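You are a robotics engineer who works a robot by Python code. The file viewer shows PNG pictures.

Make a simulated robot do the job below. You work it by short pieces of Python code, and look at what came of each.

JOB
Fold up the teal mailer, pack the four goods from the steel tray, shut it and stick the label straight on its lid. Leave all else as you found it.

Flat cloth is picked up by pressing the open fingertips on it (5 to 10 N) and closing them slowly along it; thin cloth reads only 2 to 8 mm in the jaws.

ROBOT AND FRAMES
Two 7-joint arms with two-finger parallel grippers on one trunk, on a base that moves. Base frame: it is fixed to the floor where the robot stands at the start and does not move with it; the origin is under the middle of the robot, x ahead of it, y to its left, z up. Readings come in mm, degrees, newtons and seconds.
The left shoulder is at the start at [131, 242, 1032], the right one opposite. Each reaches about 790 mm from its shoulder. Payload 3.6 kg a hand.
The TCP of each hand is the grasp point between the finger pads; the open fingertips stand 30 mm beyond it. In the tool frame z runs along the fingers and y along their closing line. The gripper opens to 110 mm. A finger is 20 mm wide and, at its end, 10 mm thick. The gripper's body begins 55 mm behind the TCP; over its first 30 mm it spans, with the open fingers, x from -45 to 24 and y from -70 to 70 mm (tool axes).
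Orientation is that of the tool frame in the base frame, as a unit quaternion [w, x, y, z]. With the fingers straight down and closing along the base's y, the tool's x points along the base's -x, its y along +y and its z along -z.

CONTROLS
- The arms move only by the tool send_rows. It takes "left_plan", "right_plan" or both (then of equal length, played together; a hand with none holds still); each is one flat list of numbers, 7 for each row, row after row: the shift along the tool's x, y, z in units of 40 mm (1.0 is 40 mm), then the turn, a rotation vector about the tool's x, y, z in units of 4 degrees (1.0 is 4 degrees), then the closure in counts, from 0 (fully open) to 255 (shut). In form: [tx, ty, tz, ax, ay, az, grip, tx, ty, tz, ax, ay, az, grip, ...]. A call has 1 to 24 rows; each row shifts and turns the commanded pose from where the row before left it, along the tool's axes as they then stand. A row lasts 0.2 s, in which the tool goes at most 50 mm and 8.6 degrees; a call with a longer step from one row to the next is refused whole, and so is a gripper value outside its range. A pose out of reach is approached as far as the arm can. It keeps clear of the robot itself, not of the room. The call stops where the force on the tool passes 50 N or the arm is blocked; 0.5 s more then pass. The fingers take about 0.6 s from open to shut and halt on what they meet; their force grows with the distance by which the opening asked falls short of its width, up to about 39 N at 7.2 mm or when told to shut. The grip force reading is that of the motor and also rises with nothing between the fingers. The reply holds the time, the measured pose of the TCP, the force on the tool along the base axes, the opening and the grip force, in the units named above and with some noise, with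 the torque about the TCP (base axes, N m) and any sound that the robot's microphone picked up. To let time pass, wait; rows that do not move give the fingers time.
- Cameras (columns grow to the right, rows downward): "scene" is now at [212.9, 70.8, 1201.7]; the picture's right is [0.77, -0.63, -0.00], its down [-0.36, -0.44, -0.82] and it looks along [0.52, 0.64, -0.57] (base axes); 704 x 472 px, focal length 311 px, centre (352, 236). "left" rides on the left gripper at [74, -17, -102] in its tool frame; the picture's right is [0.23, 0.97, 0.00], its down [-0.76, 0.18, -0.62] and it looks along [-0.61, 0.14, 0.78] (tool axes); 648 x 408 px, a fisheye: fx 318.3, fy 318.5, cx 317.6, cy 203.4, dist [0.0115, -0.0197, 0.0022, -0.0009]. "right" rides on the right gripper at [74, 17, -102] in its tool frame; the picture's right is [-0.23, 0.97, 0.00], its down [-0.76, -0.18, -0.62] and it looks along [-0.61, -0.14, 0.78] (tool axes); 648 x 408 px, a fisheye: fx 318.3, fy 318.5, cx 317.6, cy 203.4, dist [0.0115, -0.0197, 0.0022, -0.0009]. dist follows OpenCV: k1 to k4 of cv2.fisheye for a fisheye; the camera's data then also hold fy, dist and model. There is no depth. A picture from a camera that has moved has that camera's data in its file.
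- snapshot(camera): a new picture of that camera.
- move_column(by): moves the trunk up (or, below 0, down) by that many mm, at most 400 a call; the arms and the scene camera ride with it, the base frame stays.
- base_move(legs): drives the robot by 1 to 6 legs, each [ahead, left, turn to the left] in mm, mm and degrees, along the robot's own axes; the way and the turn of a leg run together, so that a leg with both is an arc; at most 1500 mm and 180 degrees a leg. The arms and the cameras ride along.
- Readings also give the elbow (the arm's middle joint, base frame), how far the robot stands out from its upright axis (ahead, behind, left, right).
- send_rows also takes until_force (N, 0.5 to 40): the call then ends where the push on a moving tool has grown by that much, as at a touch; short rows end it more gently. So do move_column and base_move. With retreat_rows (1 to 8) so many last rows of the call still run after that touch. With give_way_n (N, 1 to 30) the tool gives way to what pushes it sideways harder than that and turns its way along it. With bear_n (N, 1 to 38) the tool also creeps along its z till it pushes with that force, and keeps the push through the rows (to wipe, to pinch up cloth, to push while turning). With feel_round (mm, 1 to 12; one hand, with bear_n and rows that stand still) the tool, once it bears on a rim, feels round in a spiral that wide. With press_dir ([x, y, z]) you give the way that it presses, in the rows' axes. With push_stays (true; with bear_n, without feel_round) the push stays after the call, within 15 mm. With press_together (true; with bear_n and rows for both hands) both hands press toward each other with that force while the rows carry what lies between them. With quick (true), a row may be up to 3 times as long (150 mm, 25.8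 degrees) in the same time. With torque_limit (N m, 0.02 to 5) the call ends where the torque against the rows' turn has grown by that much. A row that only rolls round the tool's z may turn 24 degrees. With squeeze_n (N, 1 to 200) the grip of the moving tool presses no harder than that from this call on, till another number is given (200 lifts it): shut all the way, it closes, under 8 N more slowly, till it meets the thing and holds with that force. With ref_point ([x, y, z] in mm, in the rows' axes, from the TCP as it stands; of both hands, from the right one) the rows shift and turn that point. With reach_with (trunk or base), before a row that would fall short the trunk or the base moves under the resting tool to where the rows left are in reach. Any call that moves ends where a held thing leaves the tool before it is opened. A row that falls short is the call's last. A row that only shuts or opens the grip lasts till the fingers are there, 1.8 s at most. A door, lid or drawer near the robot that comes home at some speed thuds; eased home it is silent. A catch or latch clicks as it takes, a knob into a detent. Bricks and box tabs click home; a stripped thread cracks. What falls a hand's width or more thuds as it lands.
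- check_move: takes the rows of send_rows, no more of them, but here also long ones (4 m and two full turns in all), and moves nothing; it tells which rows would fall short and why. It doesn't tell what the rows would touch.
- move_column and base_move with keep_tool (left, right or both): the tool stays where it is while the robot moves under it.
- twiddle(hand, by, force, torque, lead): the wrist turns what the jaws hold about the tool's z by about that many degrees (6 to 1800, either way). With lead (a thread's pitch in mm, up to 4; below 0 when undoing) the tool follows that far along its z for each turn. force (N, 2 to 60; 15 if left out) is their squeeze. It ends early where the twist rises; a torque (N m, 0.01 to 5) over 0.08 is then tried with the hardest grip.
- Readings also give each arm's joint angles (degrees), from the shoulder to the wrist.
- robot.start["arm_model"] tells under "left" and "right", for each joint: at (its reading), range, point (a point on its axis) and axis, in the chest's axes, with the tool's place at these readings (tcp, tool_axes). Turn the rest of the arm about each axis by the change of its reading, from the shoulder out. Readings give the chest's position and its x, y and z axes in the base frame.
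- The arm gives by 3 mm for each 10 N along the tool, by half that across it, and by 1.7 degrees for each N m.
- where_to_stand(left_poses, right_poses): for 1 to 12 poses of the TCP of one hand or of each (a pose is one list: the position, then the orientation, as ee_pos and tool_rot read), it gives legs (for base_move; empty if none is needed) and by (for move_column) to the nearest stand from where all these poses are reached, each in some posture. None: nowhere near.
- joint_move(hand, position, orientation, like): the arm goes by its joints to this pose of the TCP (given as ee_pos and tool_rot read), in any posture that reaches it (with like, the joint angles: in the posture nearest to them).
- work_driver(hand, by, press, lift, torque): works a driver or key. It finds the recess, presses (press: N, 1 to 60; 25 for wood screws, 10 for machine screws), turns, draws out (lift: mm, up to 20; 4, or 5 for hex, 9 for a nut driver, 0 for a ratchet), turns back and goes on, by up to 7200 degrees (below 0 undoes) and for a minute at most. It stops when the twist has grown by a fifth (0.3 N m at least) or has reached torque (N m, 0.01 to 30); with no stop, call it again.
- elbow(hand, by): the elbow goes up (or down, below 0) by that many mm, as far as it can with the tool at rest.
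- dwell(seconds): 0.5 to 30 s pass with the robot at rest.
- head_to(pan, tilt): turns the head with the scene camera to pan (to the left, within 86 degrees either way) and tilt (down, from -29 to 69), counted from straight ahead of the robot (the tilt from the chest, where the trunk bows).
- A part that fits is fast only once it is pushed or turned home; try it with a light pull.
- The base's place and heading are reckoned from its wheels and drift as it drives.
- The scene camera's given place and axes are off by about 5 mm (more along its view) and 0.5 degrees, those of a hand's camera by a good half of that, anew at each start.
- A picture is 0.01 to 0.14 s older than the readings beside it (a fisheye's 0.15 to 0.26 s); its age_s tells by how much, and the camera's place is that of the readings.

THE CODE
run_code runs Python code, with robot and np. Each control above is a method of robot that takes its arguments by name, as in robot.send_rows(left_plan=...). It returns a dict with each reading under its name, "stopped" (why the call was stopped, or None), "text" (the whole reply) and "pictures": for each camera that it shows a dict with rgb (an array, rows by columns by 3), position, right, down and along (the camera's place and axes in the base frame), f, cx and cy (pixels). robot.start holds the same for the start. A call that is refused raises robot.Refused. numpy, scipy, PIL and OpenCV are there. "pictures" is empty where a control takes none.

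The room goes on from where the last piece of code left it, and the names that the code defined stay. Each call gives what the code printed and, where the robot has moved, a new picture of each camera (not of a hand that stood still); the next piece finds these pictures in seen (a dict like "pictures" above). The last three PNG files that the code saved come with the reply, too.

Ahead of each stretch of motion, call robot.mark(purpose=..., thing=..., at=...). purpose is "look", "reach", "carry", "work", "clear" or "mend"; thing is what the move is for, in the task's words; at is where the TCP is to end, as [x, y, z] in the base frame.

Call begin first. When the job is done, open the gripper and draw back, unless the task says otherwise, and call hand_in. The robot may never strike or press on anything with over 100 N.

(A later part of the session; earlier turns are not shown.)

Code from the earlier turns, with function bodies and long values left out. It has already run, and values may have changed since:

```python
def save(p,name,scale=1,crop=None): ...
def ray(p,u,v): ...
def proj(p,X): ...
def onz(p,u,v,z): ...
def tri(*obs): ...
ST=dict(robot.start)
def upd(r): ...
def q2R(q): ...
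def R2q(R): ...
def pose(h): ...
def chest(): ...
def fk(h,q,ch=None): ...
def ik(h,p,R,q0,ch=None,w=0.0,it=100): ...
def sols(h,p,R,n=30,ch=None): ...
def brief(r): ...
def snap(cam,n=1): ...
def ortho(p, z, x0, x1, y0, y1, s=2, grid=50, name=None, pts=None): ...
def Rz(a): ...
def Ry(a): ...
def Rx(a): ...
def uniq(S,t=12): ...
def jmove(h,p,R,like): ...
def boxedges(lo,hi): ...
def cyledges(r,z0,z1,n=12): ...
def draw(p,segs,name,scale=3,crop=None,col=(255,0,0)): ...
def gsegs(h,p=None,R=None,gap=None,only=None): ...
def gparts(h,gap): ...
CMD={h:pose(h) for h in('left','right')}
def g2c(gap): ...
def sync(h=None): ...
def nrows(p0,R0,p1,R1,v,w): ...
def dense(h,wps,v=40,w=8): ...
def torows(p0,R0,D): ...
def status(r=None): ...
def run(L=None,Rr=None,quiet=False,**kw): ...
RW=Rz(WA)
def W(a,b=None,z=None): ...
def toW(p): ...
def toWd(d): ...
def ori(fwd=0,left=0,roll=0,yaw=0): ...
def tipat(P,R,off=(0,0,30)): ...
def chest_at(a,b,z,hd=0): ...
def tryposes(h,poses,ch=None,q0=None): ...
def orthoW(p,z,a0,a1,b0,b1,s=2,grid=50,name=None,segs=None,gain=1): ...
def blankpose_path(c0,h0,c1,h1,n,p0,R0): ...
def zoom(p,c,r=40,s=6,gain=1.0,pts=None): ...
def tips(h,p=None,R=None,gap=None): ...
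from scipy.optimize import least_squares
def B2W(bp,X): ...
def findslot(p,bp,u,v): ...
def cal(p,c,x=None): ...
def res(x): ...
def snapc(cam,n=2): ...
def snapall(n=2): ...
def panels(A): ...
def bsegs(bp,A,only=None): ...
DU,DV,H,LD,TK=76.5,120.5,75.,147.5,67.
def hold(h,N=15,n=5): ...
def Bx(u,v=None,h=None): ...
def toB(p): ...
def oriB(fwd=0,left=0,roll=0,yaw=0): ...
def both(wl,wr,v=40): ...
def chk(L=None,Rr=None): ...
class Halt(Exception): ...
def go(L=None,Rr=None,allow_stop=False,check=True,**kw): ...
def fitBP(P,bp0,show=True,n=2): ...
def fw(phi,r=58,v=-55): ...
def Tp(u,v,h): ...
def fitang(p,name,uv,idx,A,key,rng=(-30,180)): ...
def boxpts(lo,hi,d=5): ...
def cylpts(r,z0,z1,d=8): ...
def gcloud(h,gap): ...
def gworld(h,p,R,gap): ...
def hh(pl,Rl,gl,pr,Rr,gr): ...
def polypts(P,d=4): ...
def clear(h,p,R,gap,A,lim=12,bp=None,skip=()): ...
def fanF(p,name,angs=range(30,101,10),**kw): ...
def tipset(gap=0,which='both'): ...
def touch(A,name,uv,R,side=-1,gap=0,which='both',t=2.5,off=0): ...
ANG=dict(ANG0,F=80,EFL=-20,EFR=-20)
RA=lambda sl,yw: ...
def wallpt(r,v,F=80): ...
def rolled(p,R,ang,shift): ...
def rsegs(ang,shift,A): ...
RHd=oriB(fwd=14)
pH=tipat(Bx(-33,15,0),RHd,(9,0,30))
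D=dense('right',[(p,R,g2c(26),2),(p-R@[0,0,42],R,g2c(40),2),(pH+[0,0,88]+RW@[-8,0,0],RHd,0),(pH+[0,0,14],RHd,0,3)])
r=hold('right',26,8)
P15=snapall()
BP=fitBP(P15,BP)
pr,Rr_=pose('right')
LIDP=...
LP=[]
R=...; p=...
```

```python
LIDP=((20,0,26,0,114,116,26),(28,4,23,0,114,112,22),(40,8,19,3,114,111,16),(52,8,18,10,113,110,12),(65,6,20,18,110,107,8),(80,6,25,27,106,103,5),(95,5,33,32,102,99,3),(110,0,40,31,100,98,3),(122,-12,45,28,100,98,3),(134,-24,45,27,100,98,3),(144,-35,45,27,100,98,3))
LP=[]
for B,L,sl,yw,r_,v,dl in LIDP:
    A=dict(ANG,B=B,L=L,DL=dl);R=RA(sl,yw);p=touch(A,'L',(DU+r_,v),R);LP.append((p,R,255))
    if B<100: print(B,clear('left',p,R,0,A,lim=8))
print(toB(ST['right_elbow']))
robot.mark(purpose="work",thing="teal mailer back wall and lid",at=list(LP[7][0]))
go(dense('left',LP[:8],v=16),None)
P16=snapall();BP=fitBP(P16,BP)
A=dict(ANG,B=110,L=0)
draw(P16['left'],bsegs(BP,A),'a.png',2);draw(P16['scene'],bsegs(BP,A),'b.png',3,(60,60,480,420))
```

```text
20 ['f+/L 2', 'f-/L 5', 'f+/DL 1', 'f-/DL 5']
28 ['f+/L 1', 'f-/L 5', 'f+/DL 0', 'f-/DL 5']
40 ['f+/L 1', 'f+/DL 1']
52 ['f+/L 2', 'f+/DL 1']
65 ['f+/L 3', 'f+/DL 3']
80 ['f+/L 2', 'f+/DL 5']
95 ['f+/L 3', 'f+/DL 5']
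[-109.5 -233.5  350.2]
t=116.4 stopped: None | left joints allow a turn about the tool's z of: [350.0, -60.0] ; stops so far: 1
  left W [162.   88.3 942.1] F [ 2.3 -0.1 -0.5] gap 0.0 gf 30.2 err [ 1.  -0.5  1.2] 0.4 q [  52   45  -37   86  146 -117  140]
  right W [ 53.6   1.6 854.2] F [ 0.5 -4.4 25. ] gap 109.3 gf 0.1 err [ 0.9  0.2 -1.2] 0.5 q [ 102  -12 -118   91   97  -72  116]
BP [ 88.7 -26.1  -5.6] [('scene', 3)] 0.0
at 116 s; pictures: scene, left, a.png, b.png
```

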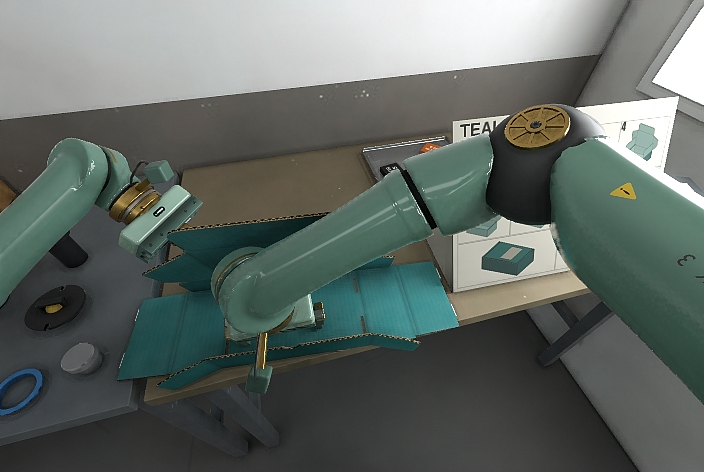

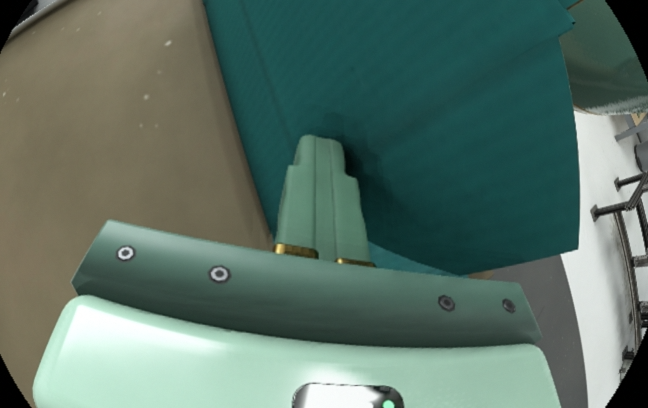

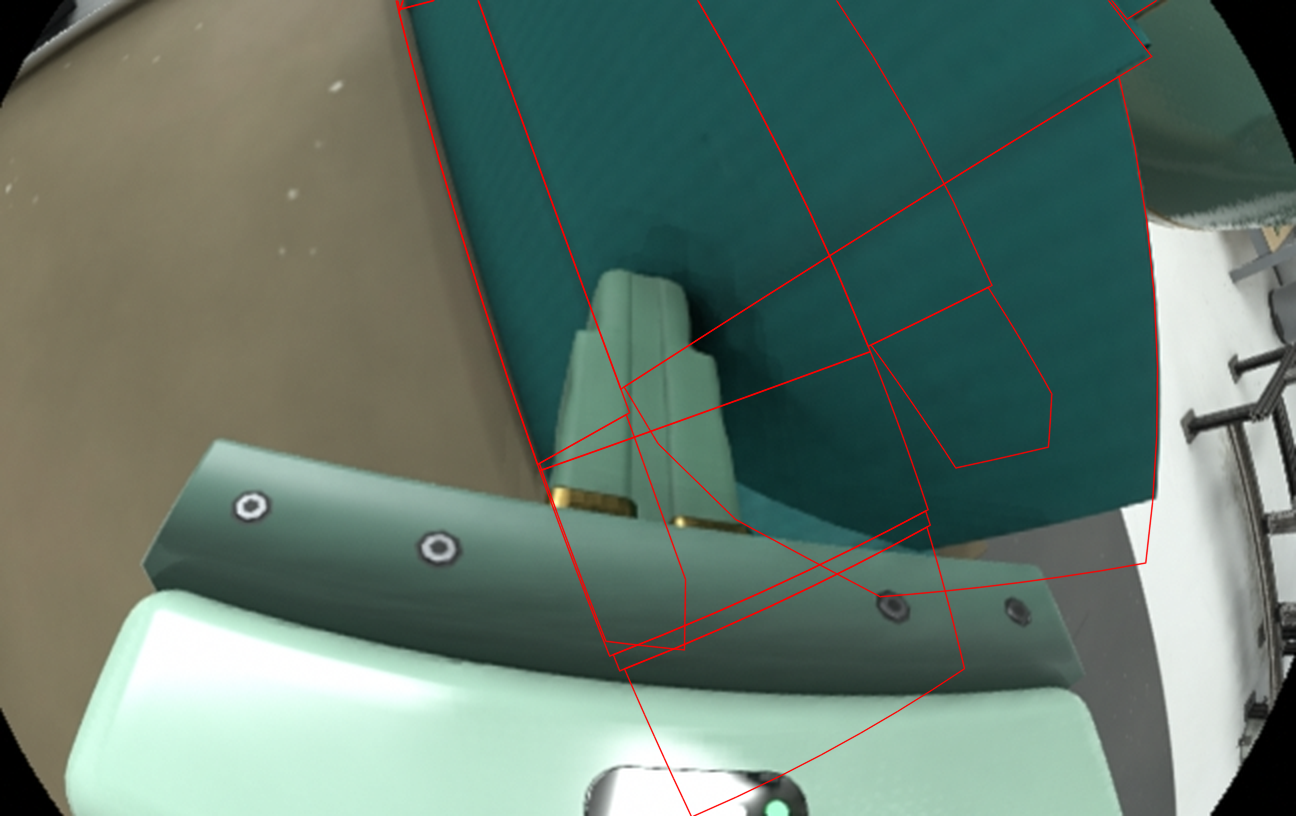

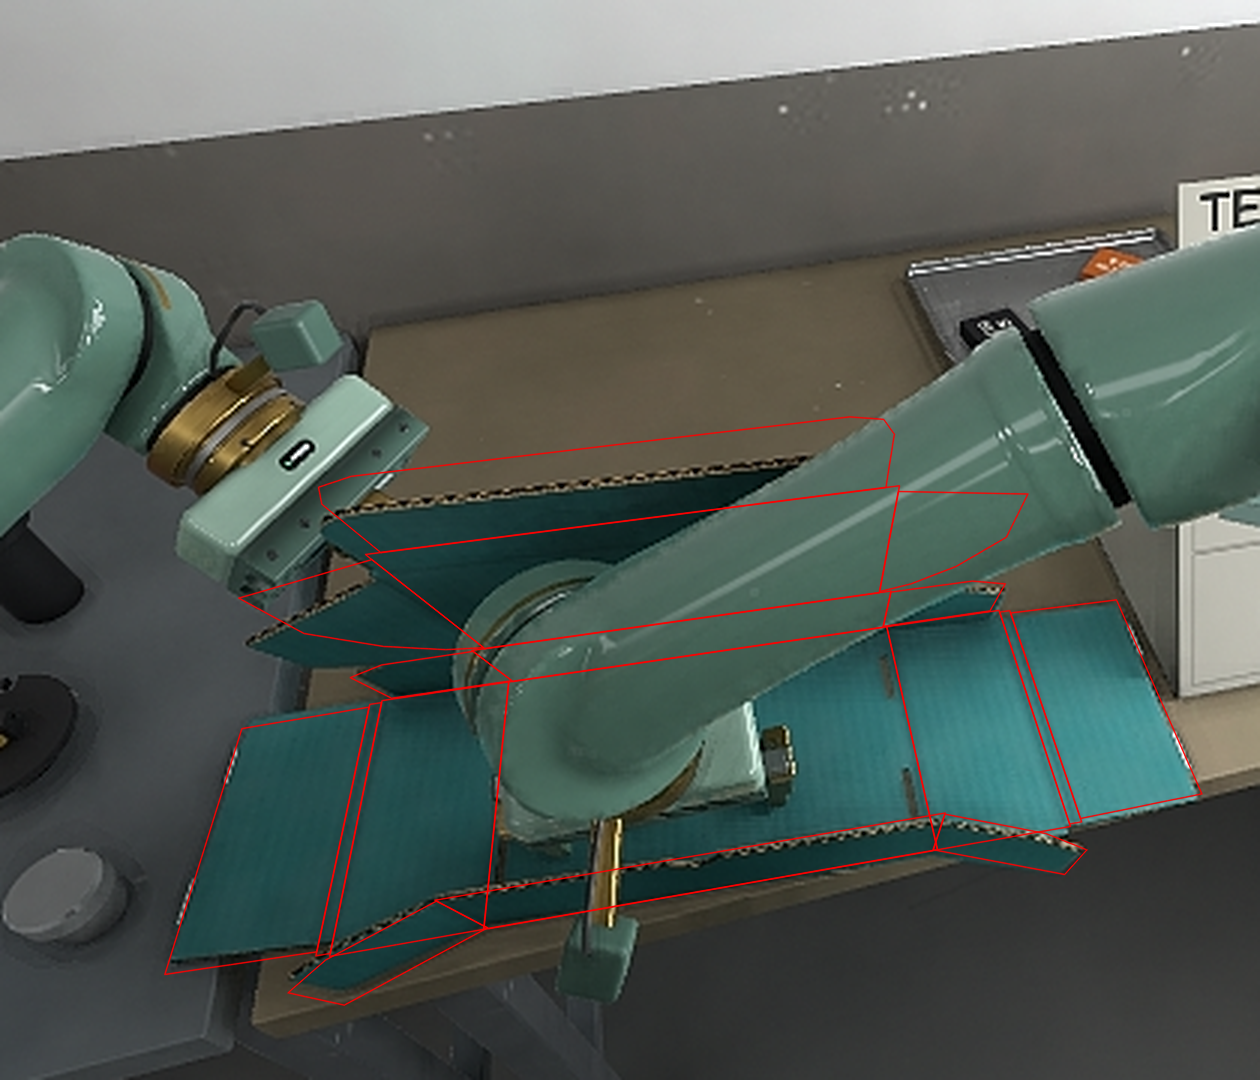

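```python
def zp(x,y,scale,crop): return ((x+.5)/scale-.5+crop[0],(y+.5)/scale-.5+crop[1])
def fitpts(obs,bp0,A0,keys=(),fitbp=True,show=True):
    """obs: (picture, panel, flat uv, pixel)"""
    def f(x):
        bp=x[:3] if fitbp else bp0;A=dict(A0,**dict(zip(keys,x[3:])));PN=panels(A)
        o=[(proj(p,B2W(bp,PN[n][1]@[uv[0],uv[1],0]+PN[n][2]))[0]-q) for p,n,uv,q in obs]
        return np.r_[np.concatenate(o),(x-x0)/100]
    x0=np.r_[bp0,[A0[k] for k in keys]].astype(float);S=least_squares(f,x0)
    if show: print('fit',S.x.round(1),keys,'res',np.abs(f(S.x)).max().round(1))
    return (S.x[:3] if fitbp else bp0),dict(A0,**dict(zip(keys,S.x[3:])))
cr=(60,60);ps=P16['scene']
BP,A=fitpts([(ps,'IL',(-71,275),zp(175,962,3,cr)),(ps,'IL',(71,275),zp(247,722,3,cr)),(ps,'IR',(-71,-275),zp(1196,797,3,cr)),(ps,'IR',(71,-275),zp(1116,603,3,cr)),(ps,'base',(40,-113.8),zp(888,676,3,cr)),(ps,'base',(-40,-113.8),zp(909,793,3,cr))],BP,ANG)
LP=[]
for B,L,sl,yw,r_,v,dl in LIDP[8:]+((149,-40,45,27,100,98,3),):
    A=dict(ANG,B=B,L=L,DL=15);R=RA(sl,yw);p=touch(A,'L',(DU+r_,v),R);LP.append((p,R,255))
    print(B,toB(p+R@[0,0,30]),clear('left',p,R,0,A,lim=8),hh(p,R,0,*pose('right'),110))
robot.mark(purpose="work",thing="teal mailer back wall",at=list(LP[-2][0]))
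D=dense('left',LP[:-1],v=8)
go(D+[D[-1]]*3,None,allow_stop=True)
P16=snapall();A=dict(ANG,B=144,L=-35,DL=15)
draw(P16['left'],bsegs(BP,A,['B','L','DL','EBL']),'a.png',2);draw(P16['scene'],bsegs(BP,A),'b.png',3,(60,60,480,420))
```

```text
fit [ 90.1 -26.4  -6.3] () res 1.9
122 [38.6 98.  90.9] ['f+/L 2', 'f+/DL 4'] (np.float64(62.1), 'f+', 'body')
134 [26.2 98.  81.2] ['f+/L 2', 'f+/DL 4'] (np.float64(51.3), 'f+', 'body')
144 [18.2 98.  71.4] ['f+/L 2', 'f+/DL 4'] (np.float64(45.3), 'f+', 'body')
149 [14.6 98.  65.9] ['f+/L 2', 'f+/DL 4'] (np.float64(43.9), 'f+', 'body')
t=118.3 stopped: None | left joints allow a turn about the tool's z of: [350.0, -40.0] ; stops so far: 1
  left W [131.3  86.4 921.7] F [ 5.4  1.5 11.5] gap 0.0 gf 30.3 err [ 0.6 -0.3  5.1] 0.6 q [  46   48  -36   96  138 -110  141]
  right W [ 53.5   1.7 854.2] F [ 1.9 -5.2 24.9] gap 109.3 gf 0.1 err [ 0.8  0.2 -1.2] 0.5 q [ 102  -12 -118   91   97  -72  116]
at 118 s; pictures: scene, left, a.png, b.png
```

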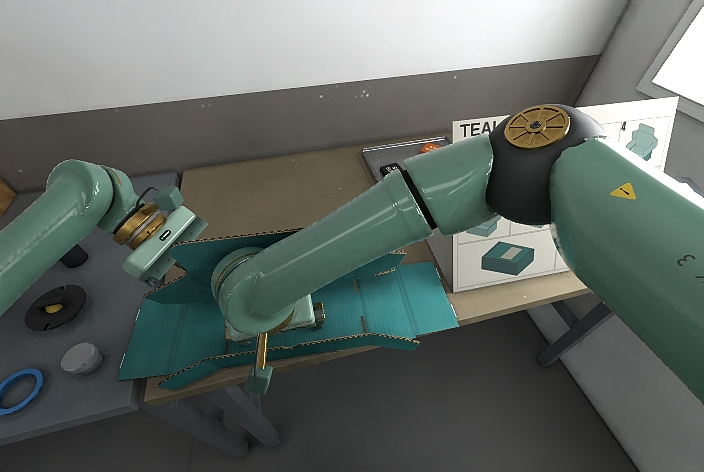

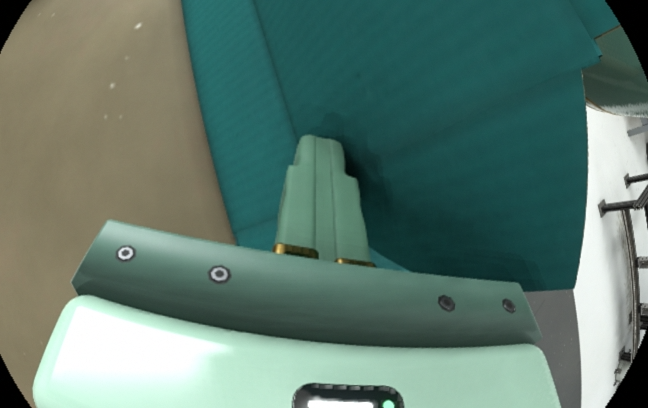

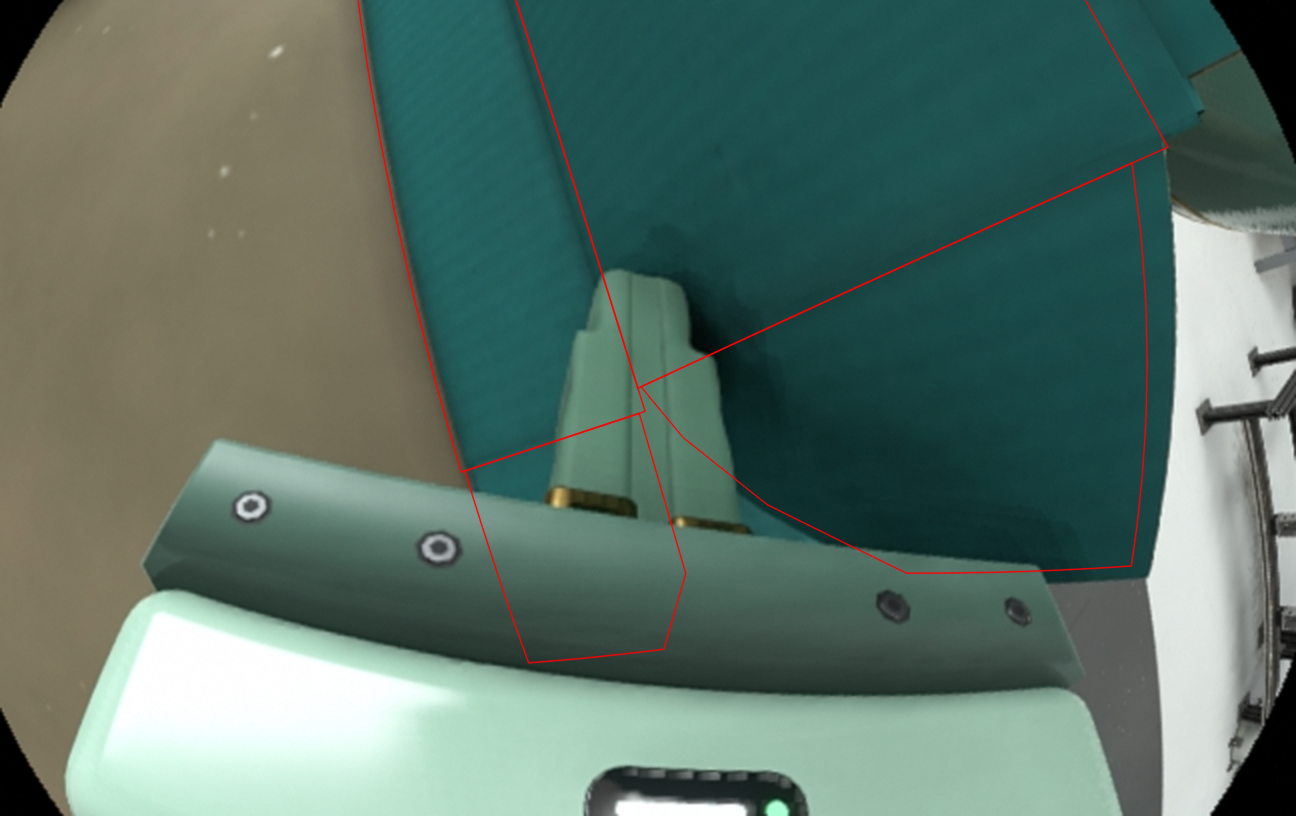

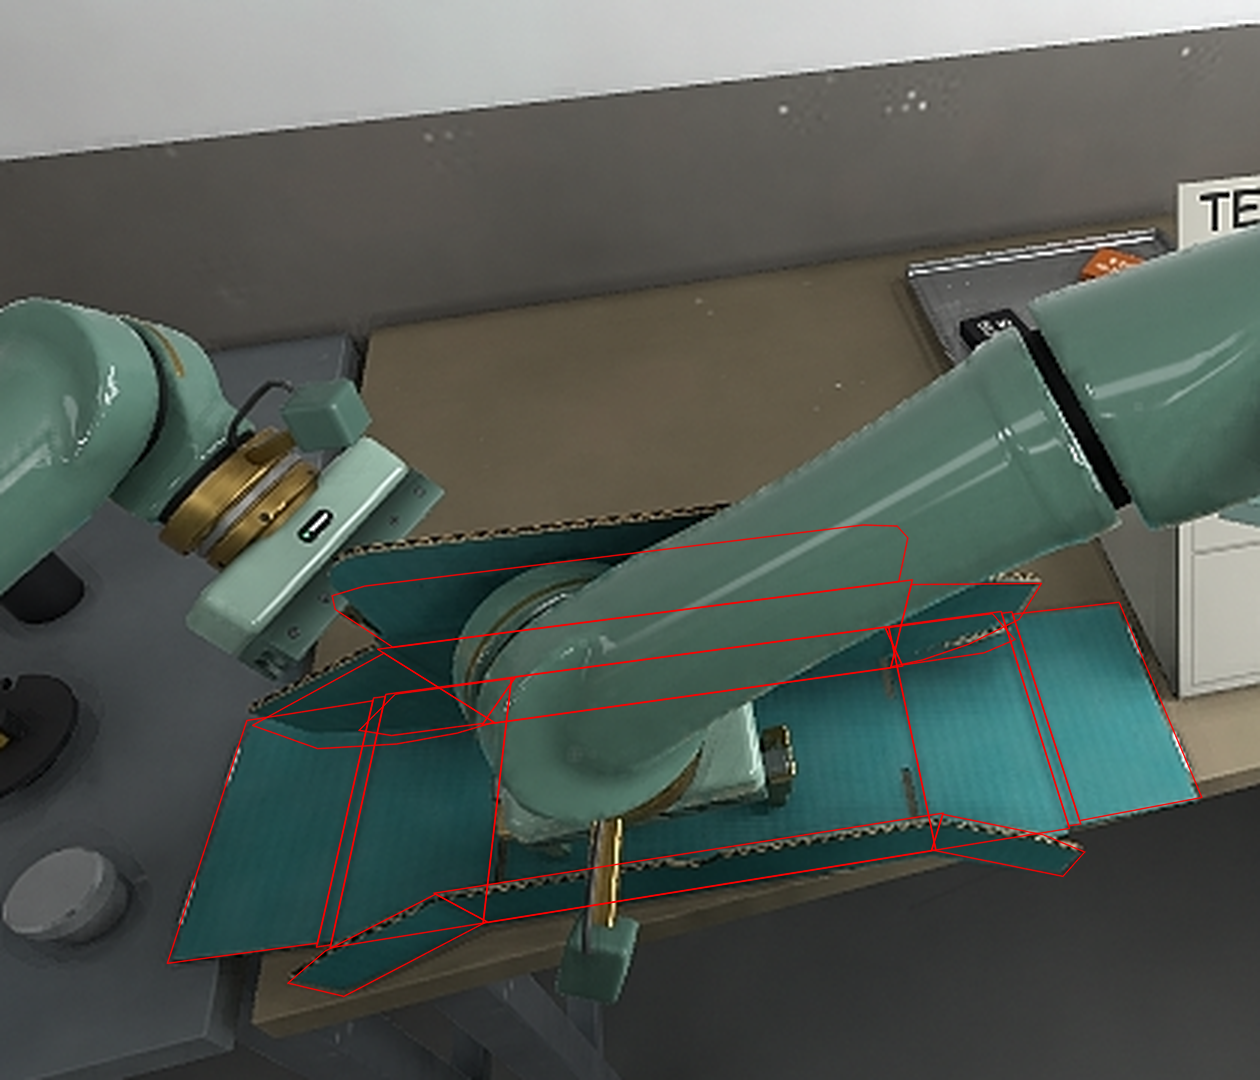

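```python
pl=P16['left'];ps=P16['scene'];z2=lambda x,y:zp(x,y,2,(0,0))
u1=DU+H;u2=u1+LD
_,A=fitpts([(pl,'L',(u2,109.5),z2(1202,113)),(pl,'DL',(u2-6,110),z2(1166,150)),(pl,'DL',(u1+119,175),z2(1147,578)),(ps,'DL',(u1+119,175),zp(248,711,3,cr)),(ps,'DR',(u1+119,-175),zp(1040,578,3,cr))],BP,dict(ANG,B=140,L=-28,DL=12),keys=('B','L','DL'),fitbp=False)
segs=[]
for b in(125,135,145): segs+=bsegs(BP,dict(A,B=b),['B'])
draw(pl,segs,'a.png',2);save(ps,'b.png',8,(330,220,450,300))
```

```text
fit [ 90.1 -26.4  -6.3 133.9 -19.9  11.9] ('B', 'L', 'DL') res 4.9
at 118 s; pictures: a.png, b.png
```

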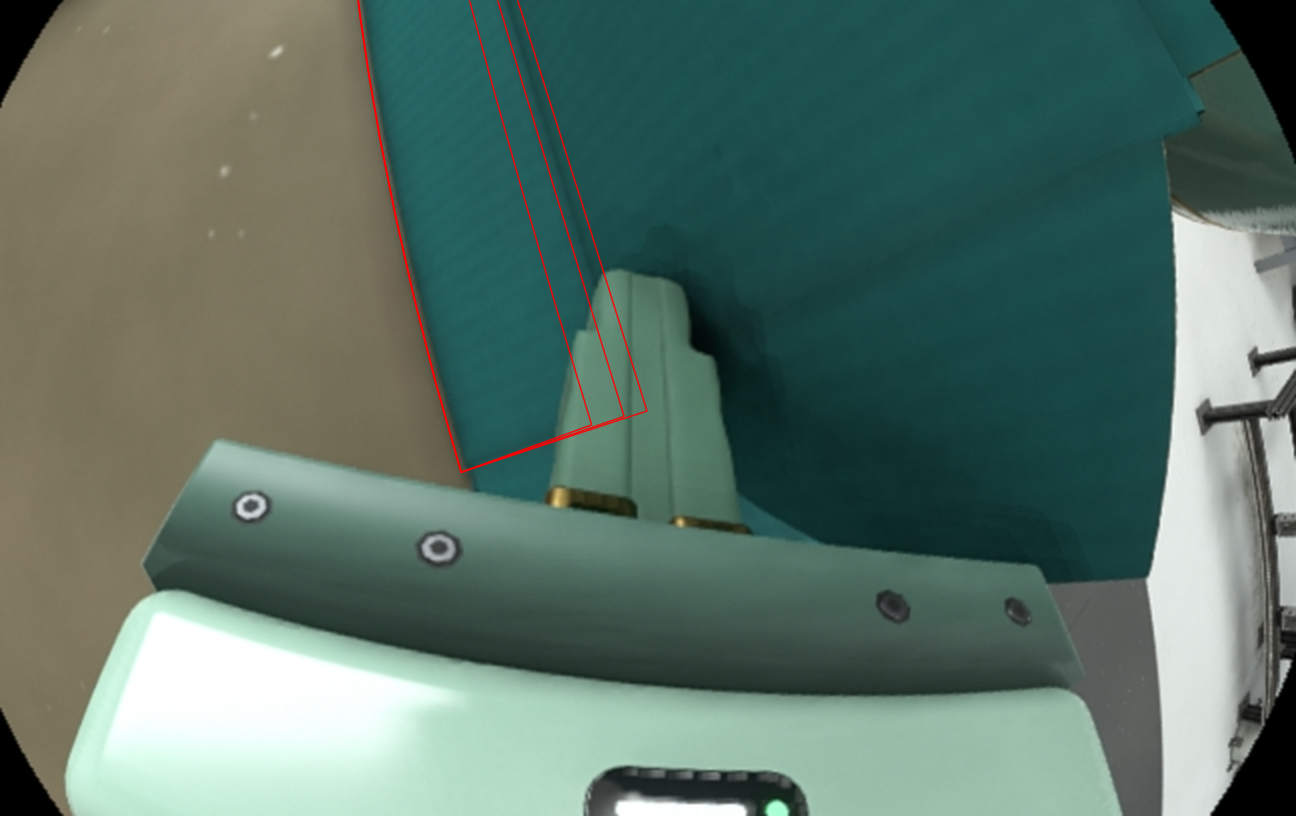

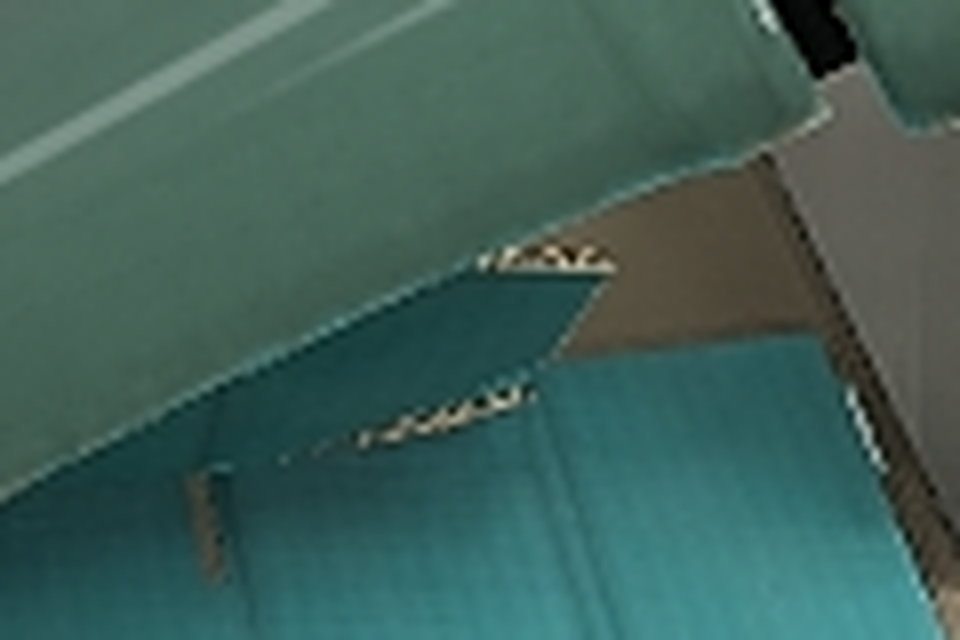

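```python
R=RA(45,27)
LP=[(touch(dict(ANG,B=B,L=L),'L',(DU+98,98),R),R,255,2) for B,L in((150,-38),(156,-43))]
robot.mark(purpose="work",thing="teal mailer back wall",at=list(LP[-1][0]))
D=dense('left',LP,v=8)
go(D+[D[-1]]*8,None,allow_stop=True)
P16=snapall();segs=[]
for b in(135,145,155): segs+=bsegs(BP,dict(ANG,B=b),['B'])
draw(P16['left'],segs,'a.png',2)
```

```text
t=120.8 stopped: None | left joints allow a turn about the tool's z of: [350.0, -40.0] ; stops so far: 1
  left W [125.3  87.6 909.6] F [ 9.3  0.4 16.4] gap 0.0 gf 30.6 err [ 4.1 -0.2  8.6] 0.9 q [  43   48  -35   98  136 -108  139]
  right W [ 53.2   1.7 854.2] F [ 1.  -5.  24.8] gap 109.3 gf 0.0 err [ 0.5  0.2 -1.2] 0.7 q [ 102  -13 -118   91   96  -72  117]
at 121 s; pictures: scene, left, a.png
```

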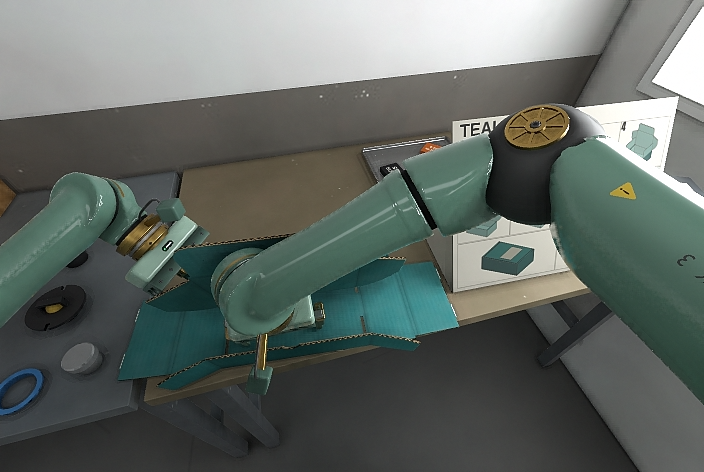

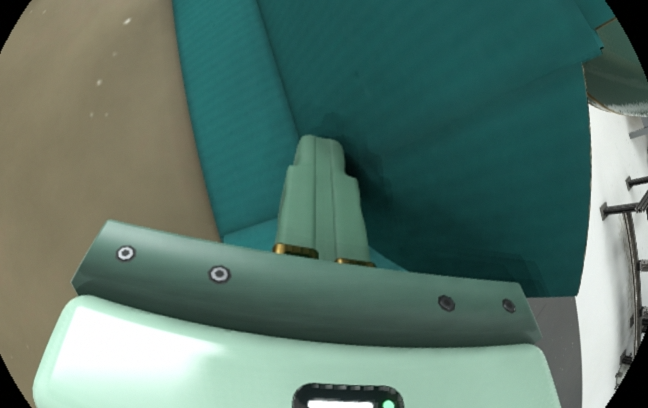

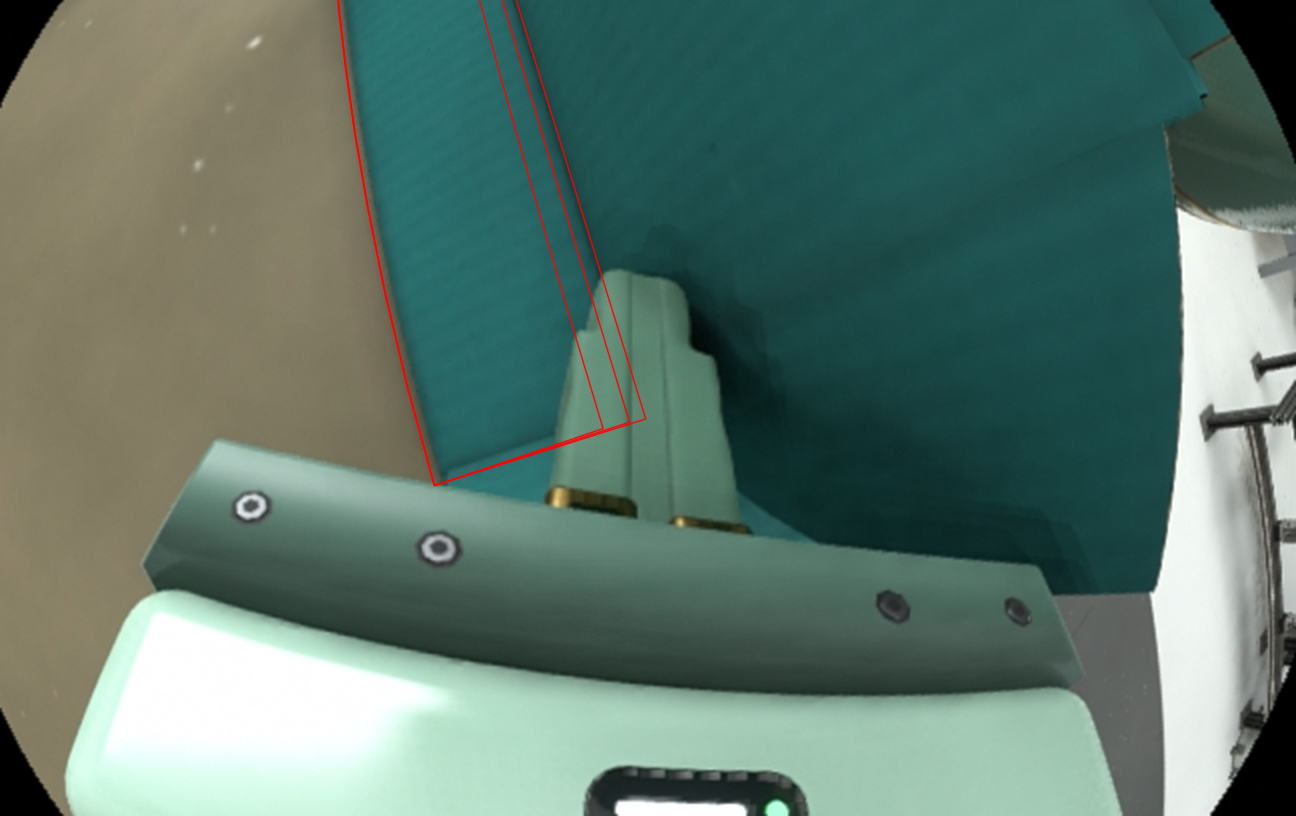

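```python
LP=[]
for B,L,sl,yw,r_,v in((144,-33,45,27,100,98),(132,-22,45,27,100,98),(120,-12,45,28,100,98),(106,-6,40,31,100,100),(92,-6,33,30,100,103),(78,-6,27,26,100,108),(62,-6,22,20,100,115)):
    A=dict(ANG,B=B,L=L);R=RA(sl,yw);LP.append((touch(A,'L',(DU+r_,v),R),R,255))
robot.mark(purpose="clear",thing="teal mailer back wall",at=list(LP[-1][0]))
go(dense('left',LP,v=18),None)
P17=snapall();A=dict(ANG,B=74,L=-6,DL=12,EBL=-20,EBR=-20)
draw(P17['left'],bsegs(BP,A,['B','L','DL','EBL']),'a.png',2);draw(P17['scene'],bsegs(BP,A),'b.png',3,(60,60,480,420))
```

```text
t=124.1 stopped: None | left joints allow a turn about the tool's z of: [320.0, -50.0] ; stops so far: 1
  left W [252.6  98.  914.9] F [ 0.4 -0.1  0.6] gap 0.0 gf 30.2 err [-0.3  0.6  1.4] 0.2 q [  63   31  -35   39  158 -129  126]
  right W [ 53.2   2.  854.2] F [ 0.9 -4.2 27.4] gap 109.3 gf 0.1 err [ 0.5  0.5 -1.2] 0.5 q [ 102  -12 -118   91   97  -72  116]
at 124 s; pictures: scene, left, a.png, b.png
```

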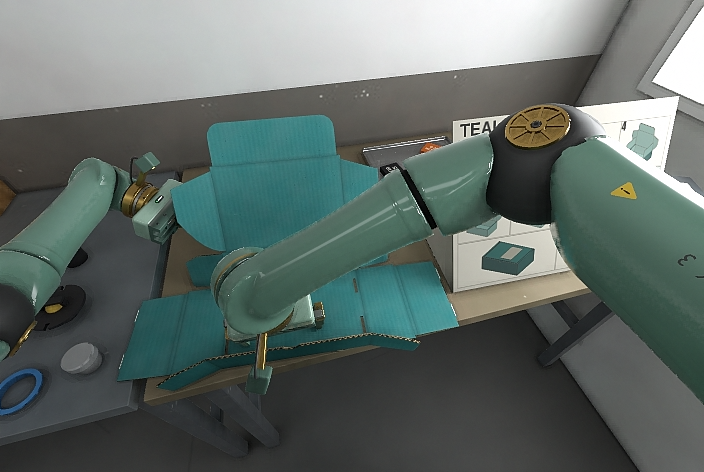

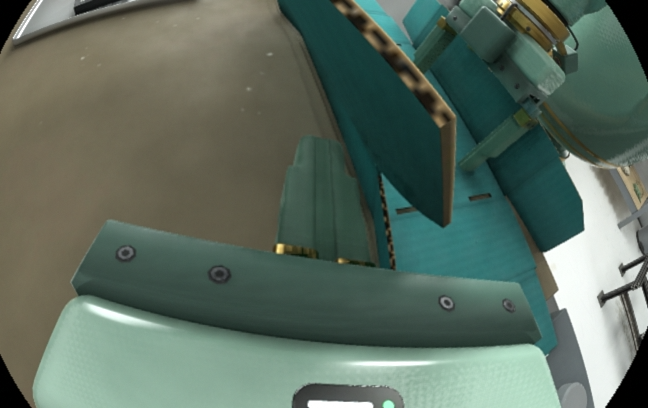

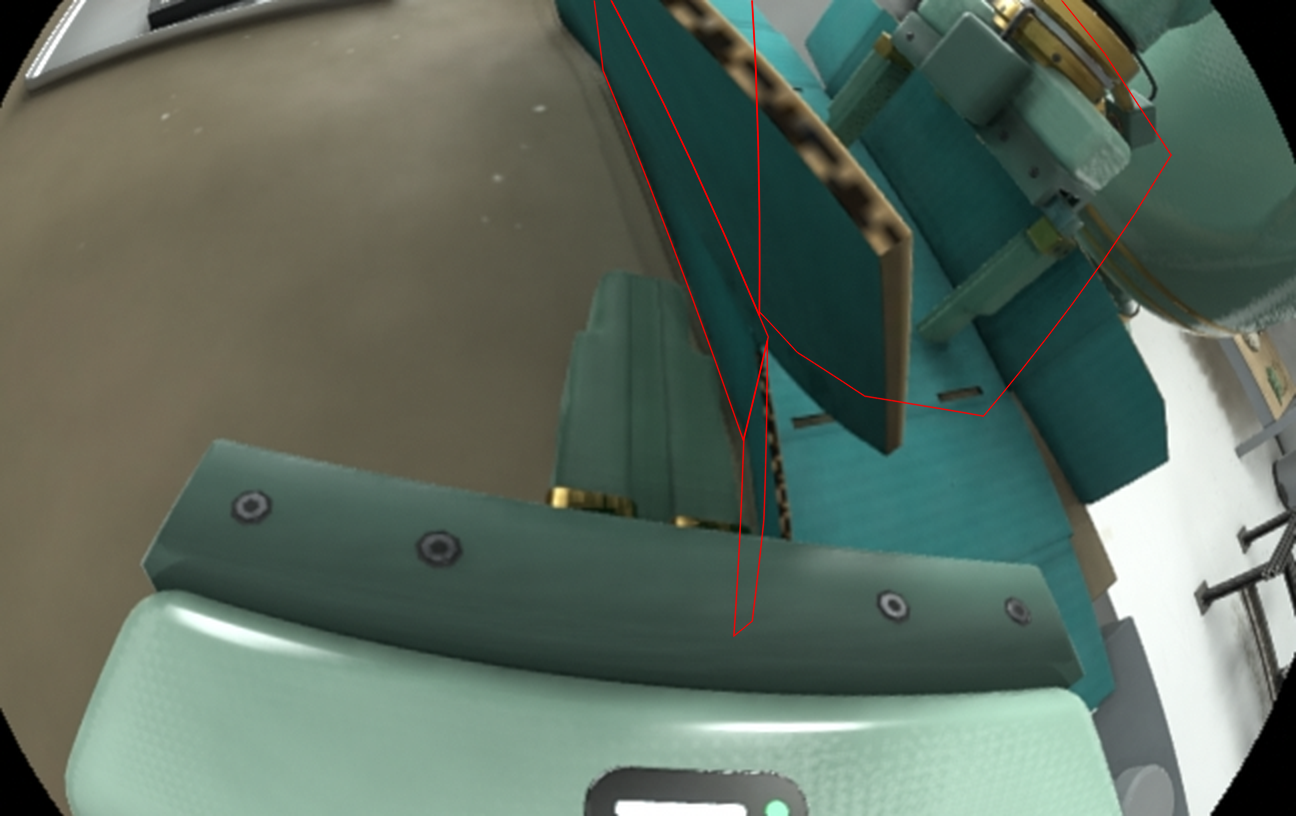

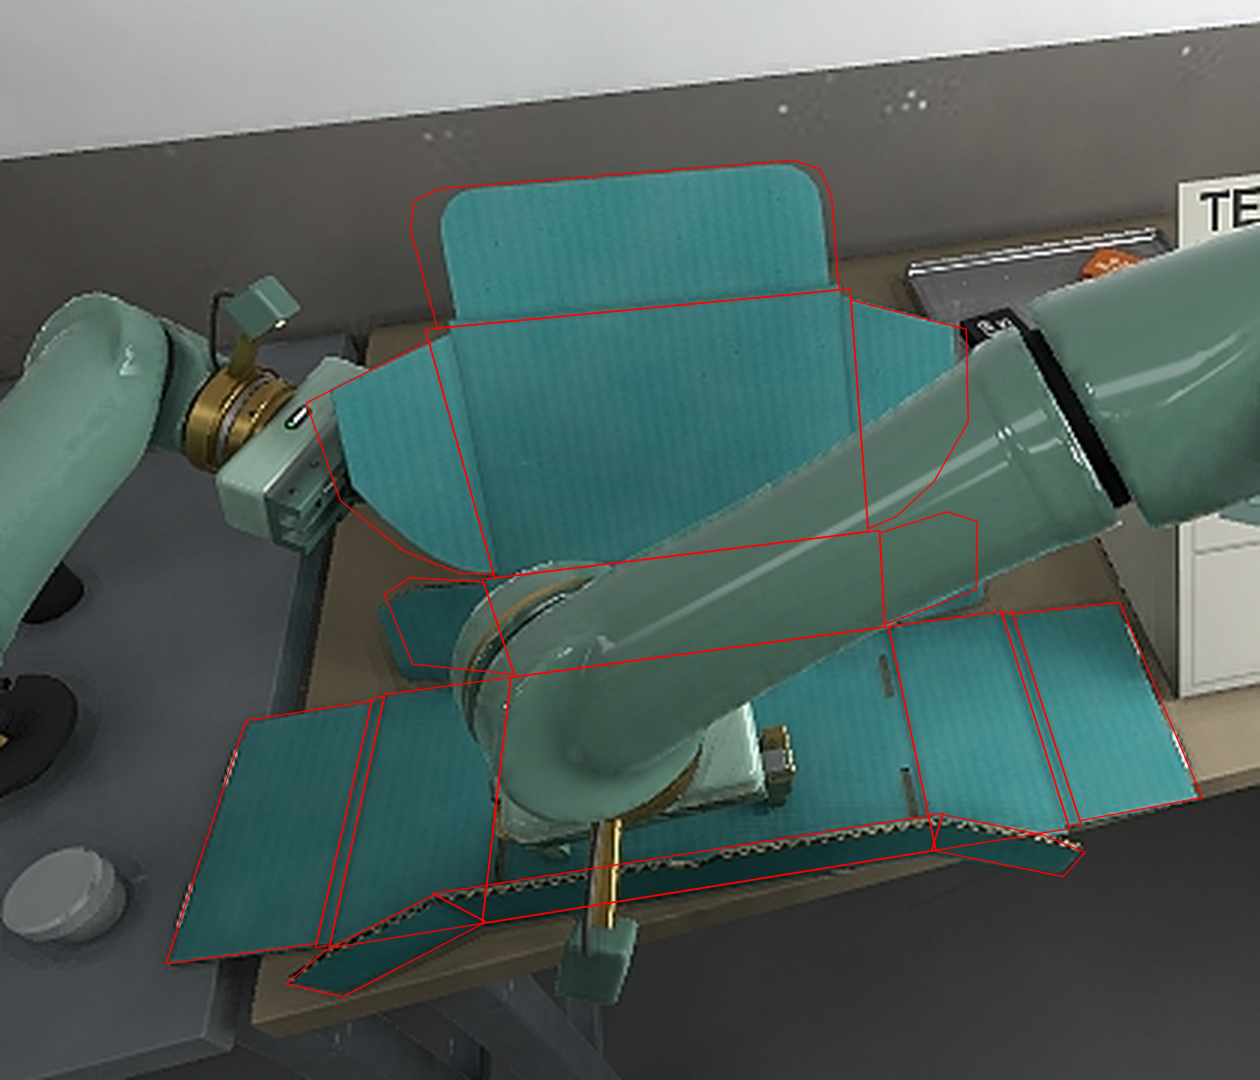

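```python
pl=P17['left'];ps=P17['scene']
_,A=fitpts([(pl,'DL',(u1+119,175),z2(903,238)),(pl,'DL',(u1+64,175),z2(893,450)),(pl,'B',(u1,112),z2(760,322)),(ps,'L',(u2,109.5),zp(444,322,3,cr)),(ps,'L',(u2,-109.5),zp(840,285,3,cr)),(ps,'DL',(u1+119,175),zp(334,392,3,cr)),(ps,'L',(u1,109.5),zp(495,575,3,cr)),(ps,'EBL',(DU+57,189),zp(379,603,3,cr))],BP,dict(ANG,B=74,L=-14,DL=12,EBL=-10,EBR=-10),keys=('B','L','DL','EBL'),fitbp=False)
print(clear('left',*pose('left'),0,A,lim=20))
ANG=A
```

```text
fit [ 90.1 -26.4  -6.3  75.1 -18.7   7.9 -14.3] ('B', 'L', 'DL', 'EBL') res 3.1
['f+/L 18', 'f+/DL 18', 'body/DL 18']
at 124 s; pictures: none, as the robot has not moved
```

```python
sync('right');p,R=CMD['right']
RHd=oriB(fwd=6);pH=tipat(Bx(-12,-45,0),RHd,(9,0,30))
robot.mark(purpose="reach",thing="teal mailer base",at=list(pH))
go(None,dense('right',[(p+[0,0,16],R,0,1),(pH+[0,0,14],RHd,0,3)]));sync('right')
go(None,dense('right',[(pH+[0,0,0.5],RHd,0,2)]),quiet=True)
p0,R0=CMD['right']
tgt=[56,-13,0.5]
D=[(p0,R0,0)]*5+blankpose_path(BP[:2],BP[2],tgt[:2],tgt[2],7,p0,R0)
robot.mark(purpose="carry",thing="teal mailer",at=list(D[-1][0]))
go(None,D+[D[-1]],bear_n=18,press_dir=[float(a) for a in R0.T@[0,0,-1]],push_stays=True)
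P18=snapall();BP=fitBP(P18,[60,-15,-1.5])
draw(P18['scene'],bsegs(BP,ANG),'b.png',3,(60,60,480,420))
```

```text
t=125.4 stopped: None | right joints allow a turn about the tool's z of: [90.0, -280.0] ; stops so far: 1
  left W [254.4  96.9 913.5] F [ 0.3 -0.5 -1.1] gap 0.0 gf 30.5 err [ 1.6 -0.5 -0. ] 0.1 q [  63   31  -35   39  158 -129  126]
  right W [ 77.4 -70.4 859.2] F [0.2 0.2 0.2] gap 109.3 gf 0.1 err [-1.6  0.1 -9.6] 1.1 q [ 102   -1 -117   90  107  -74  103]
t=129.1 stopped: None | right joints allow a turn about the tool's z of: [70.0, -280.0] ; stops so far: 1
  left W [253.9  96.9 913.4] F [0.5 0.2 1. ] gap 0.0 gf 30.4 err [ 1.1 -0.6 -0.1] 0.1 q [  63   31  -35   39  158 -129  125]
  right W [ 53.9 -58.4 854.8] F [ 4.9 -2.7 17.9] gap 109.3 gf 0.0 err [0. 0. 0.] 0.9 q [ 102   -2 -117   95  103  -73  104]
BP [ 66.2 -15.8  -3. ] [('scene', 0), ('scene', 1), ('scene', 2), ('right', 0), ('right', 1), ('right', 2)] 0.7
at 129 s; pictures: scene, right, b.png
```

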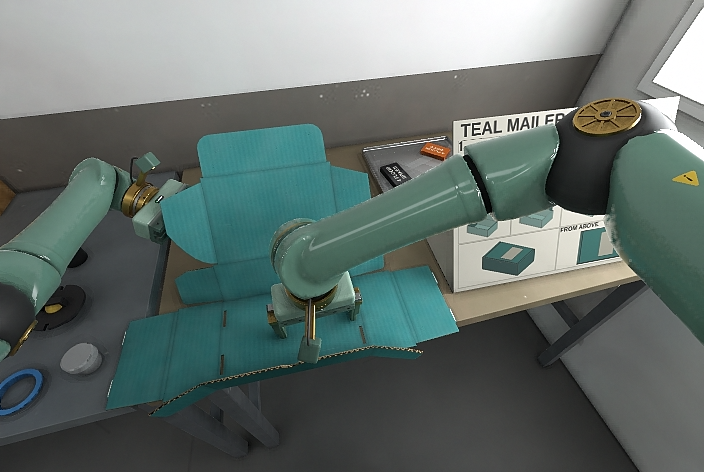

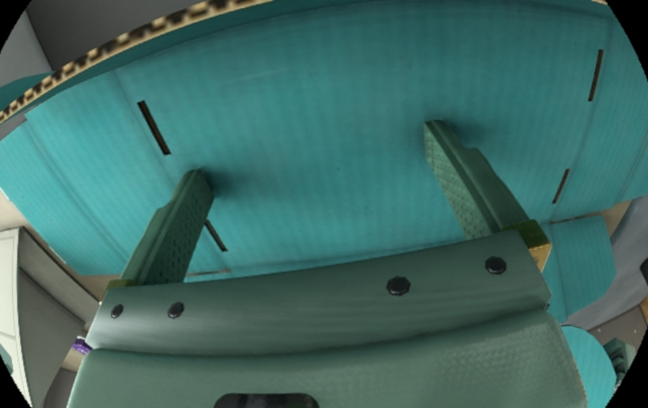

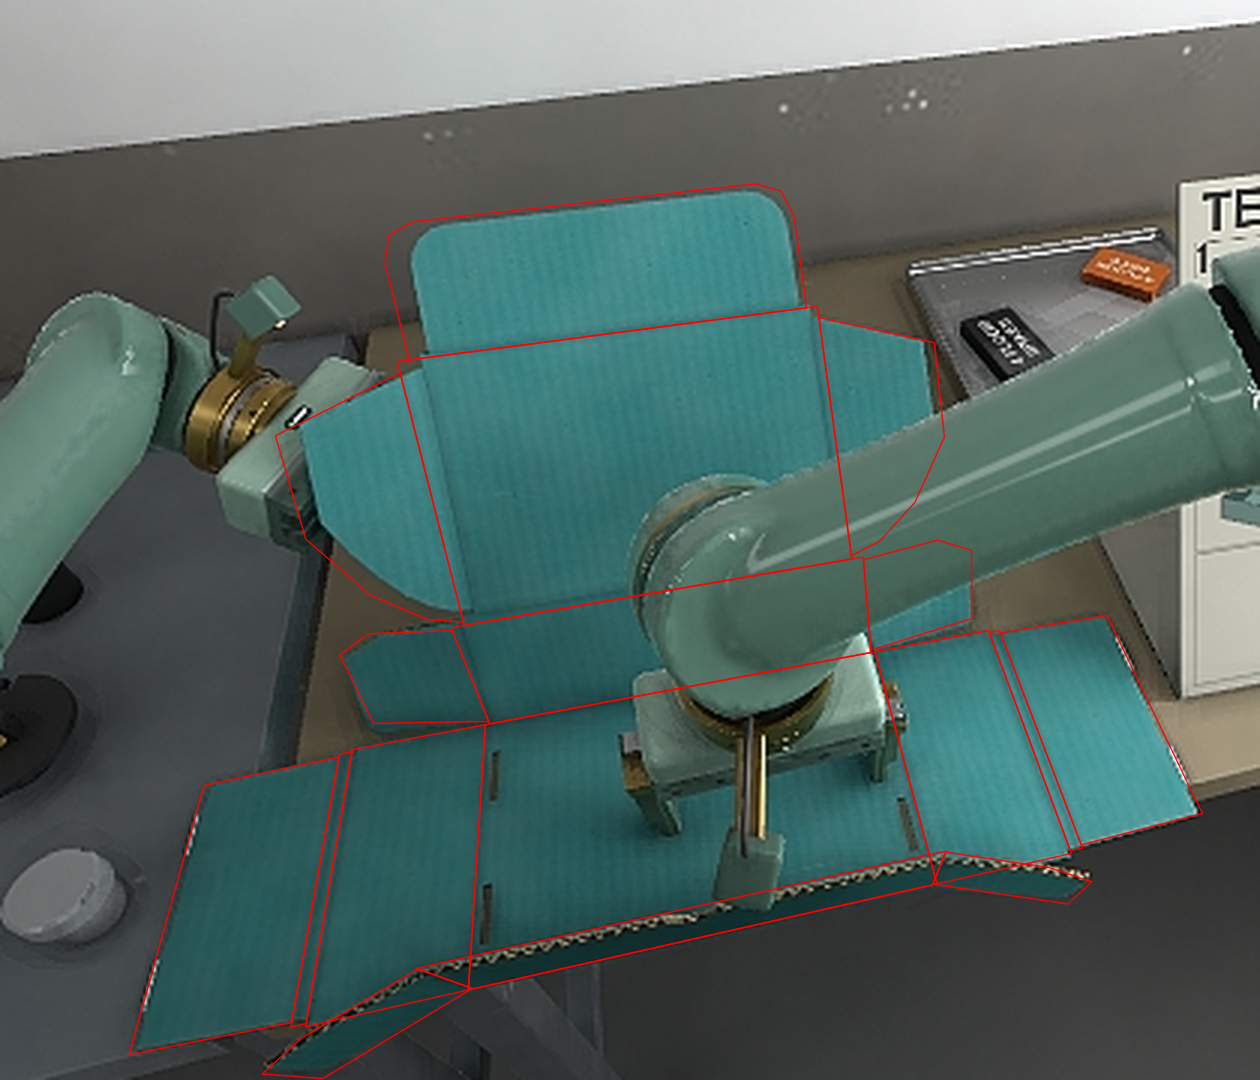

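```python
p0,R0=CMD['right']
tgt=[50,-13,3]
D=blankpose_path(BP[:2],BP[2],tgt[:2],tgt[2],4,p0,R0)
robot.mark(purpose="carry",thing="teal mailer",at=list(D[-1][0]))
go(None,D+[D[-1]],bear_n=20,press_dir=[float(a) for a in R0.T@[0,0,-1]],push_stays=True)
P18=snapall();BP=fitBP(P18,[54,-14,0])
orthoW(P18['scene'],821.3,-80,300,-400,350,s=1.6,name='a.png',gain=1.2,segs=bsegs(BP,ANG,['base','SL','IL','SR','IR']));
draw(P18['left'],bsegs(BP,ANG,['B','L','DL','EBL','T']),'b.png',2)
print(toB(pose('right')[0]))
```

```text
t=130.2 stopped: None | right joints allow a turn about the tool's z of: [90.0, -270.0] ; stops so far: 1
  left W [253.9  97.1 913.5] F [ 0.3 -0.5  0.2] gap 0.0 gf 29.7 err [ 1.1 -0.4 -0. ] 0.1 q [  63   31  -35   39  158 -129  125]
  right W [ 43.3 -56.3 853.5] F [ 6.6 -0.6 18.8] gap 109.2 gf 0.0 err [0. 0. 0.] 1.0 q [ 101   -1 -117   97  102  -72  101]
BP [ 55.3 -12.3   0.3] [('scene', 0), ('scene', 1), ('scene', 2), ('right', 0), ('right', 1), ('right', 2)] 0.9
[-12.2 -43.9  29.5]
at 130 s; pictures: scene, right, a.png, b.png
```

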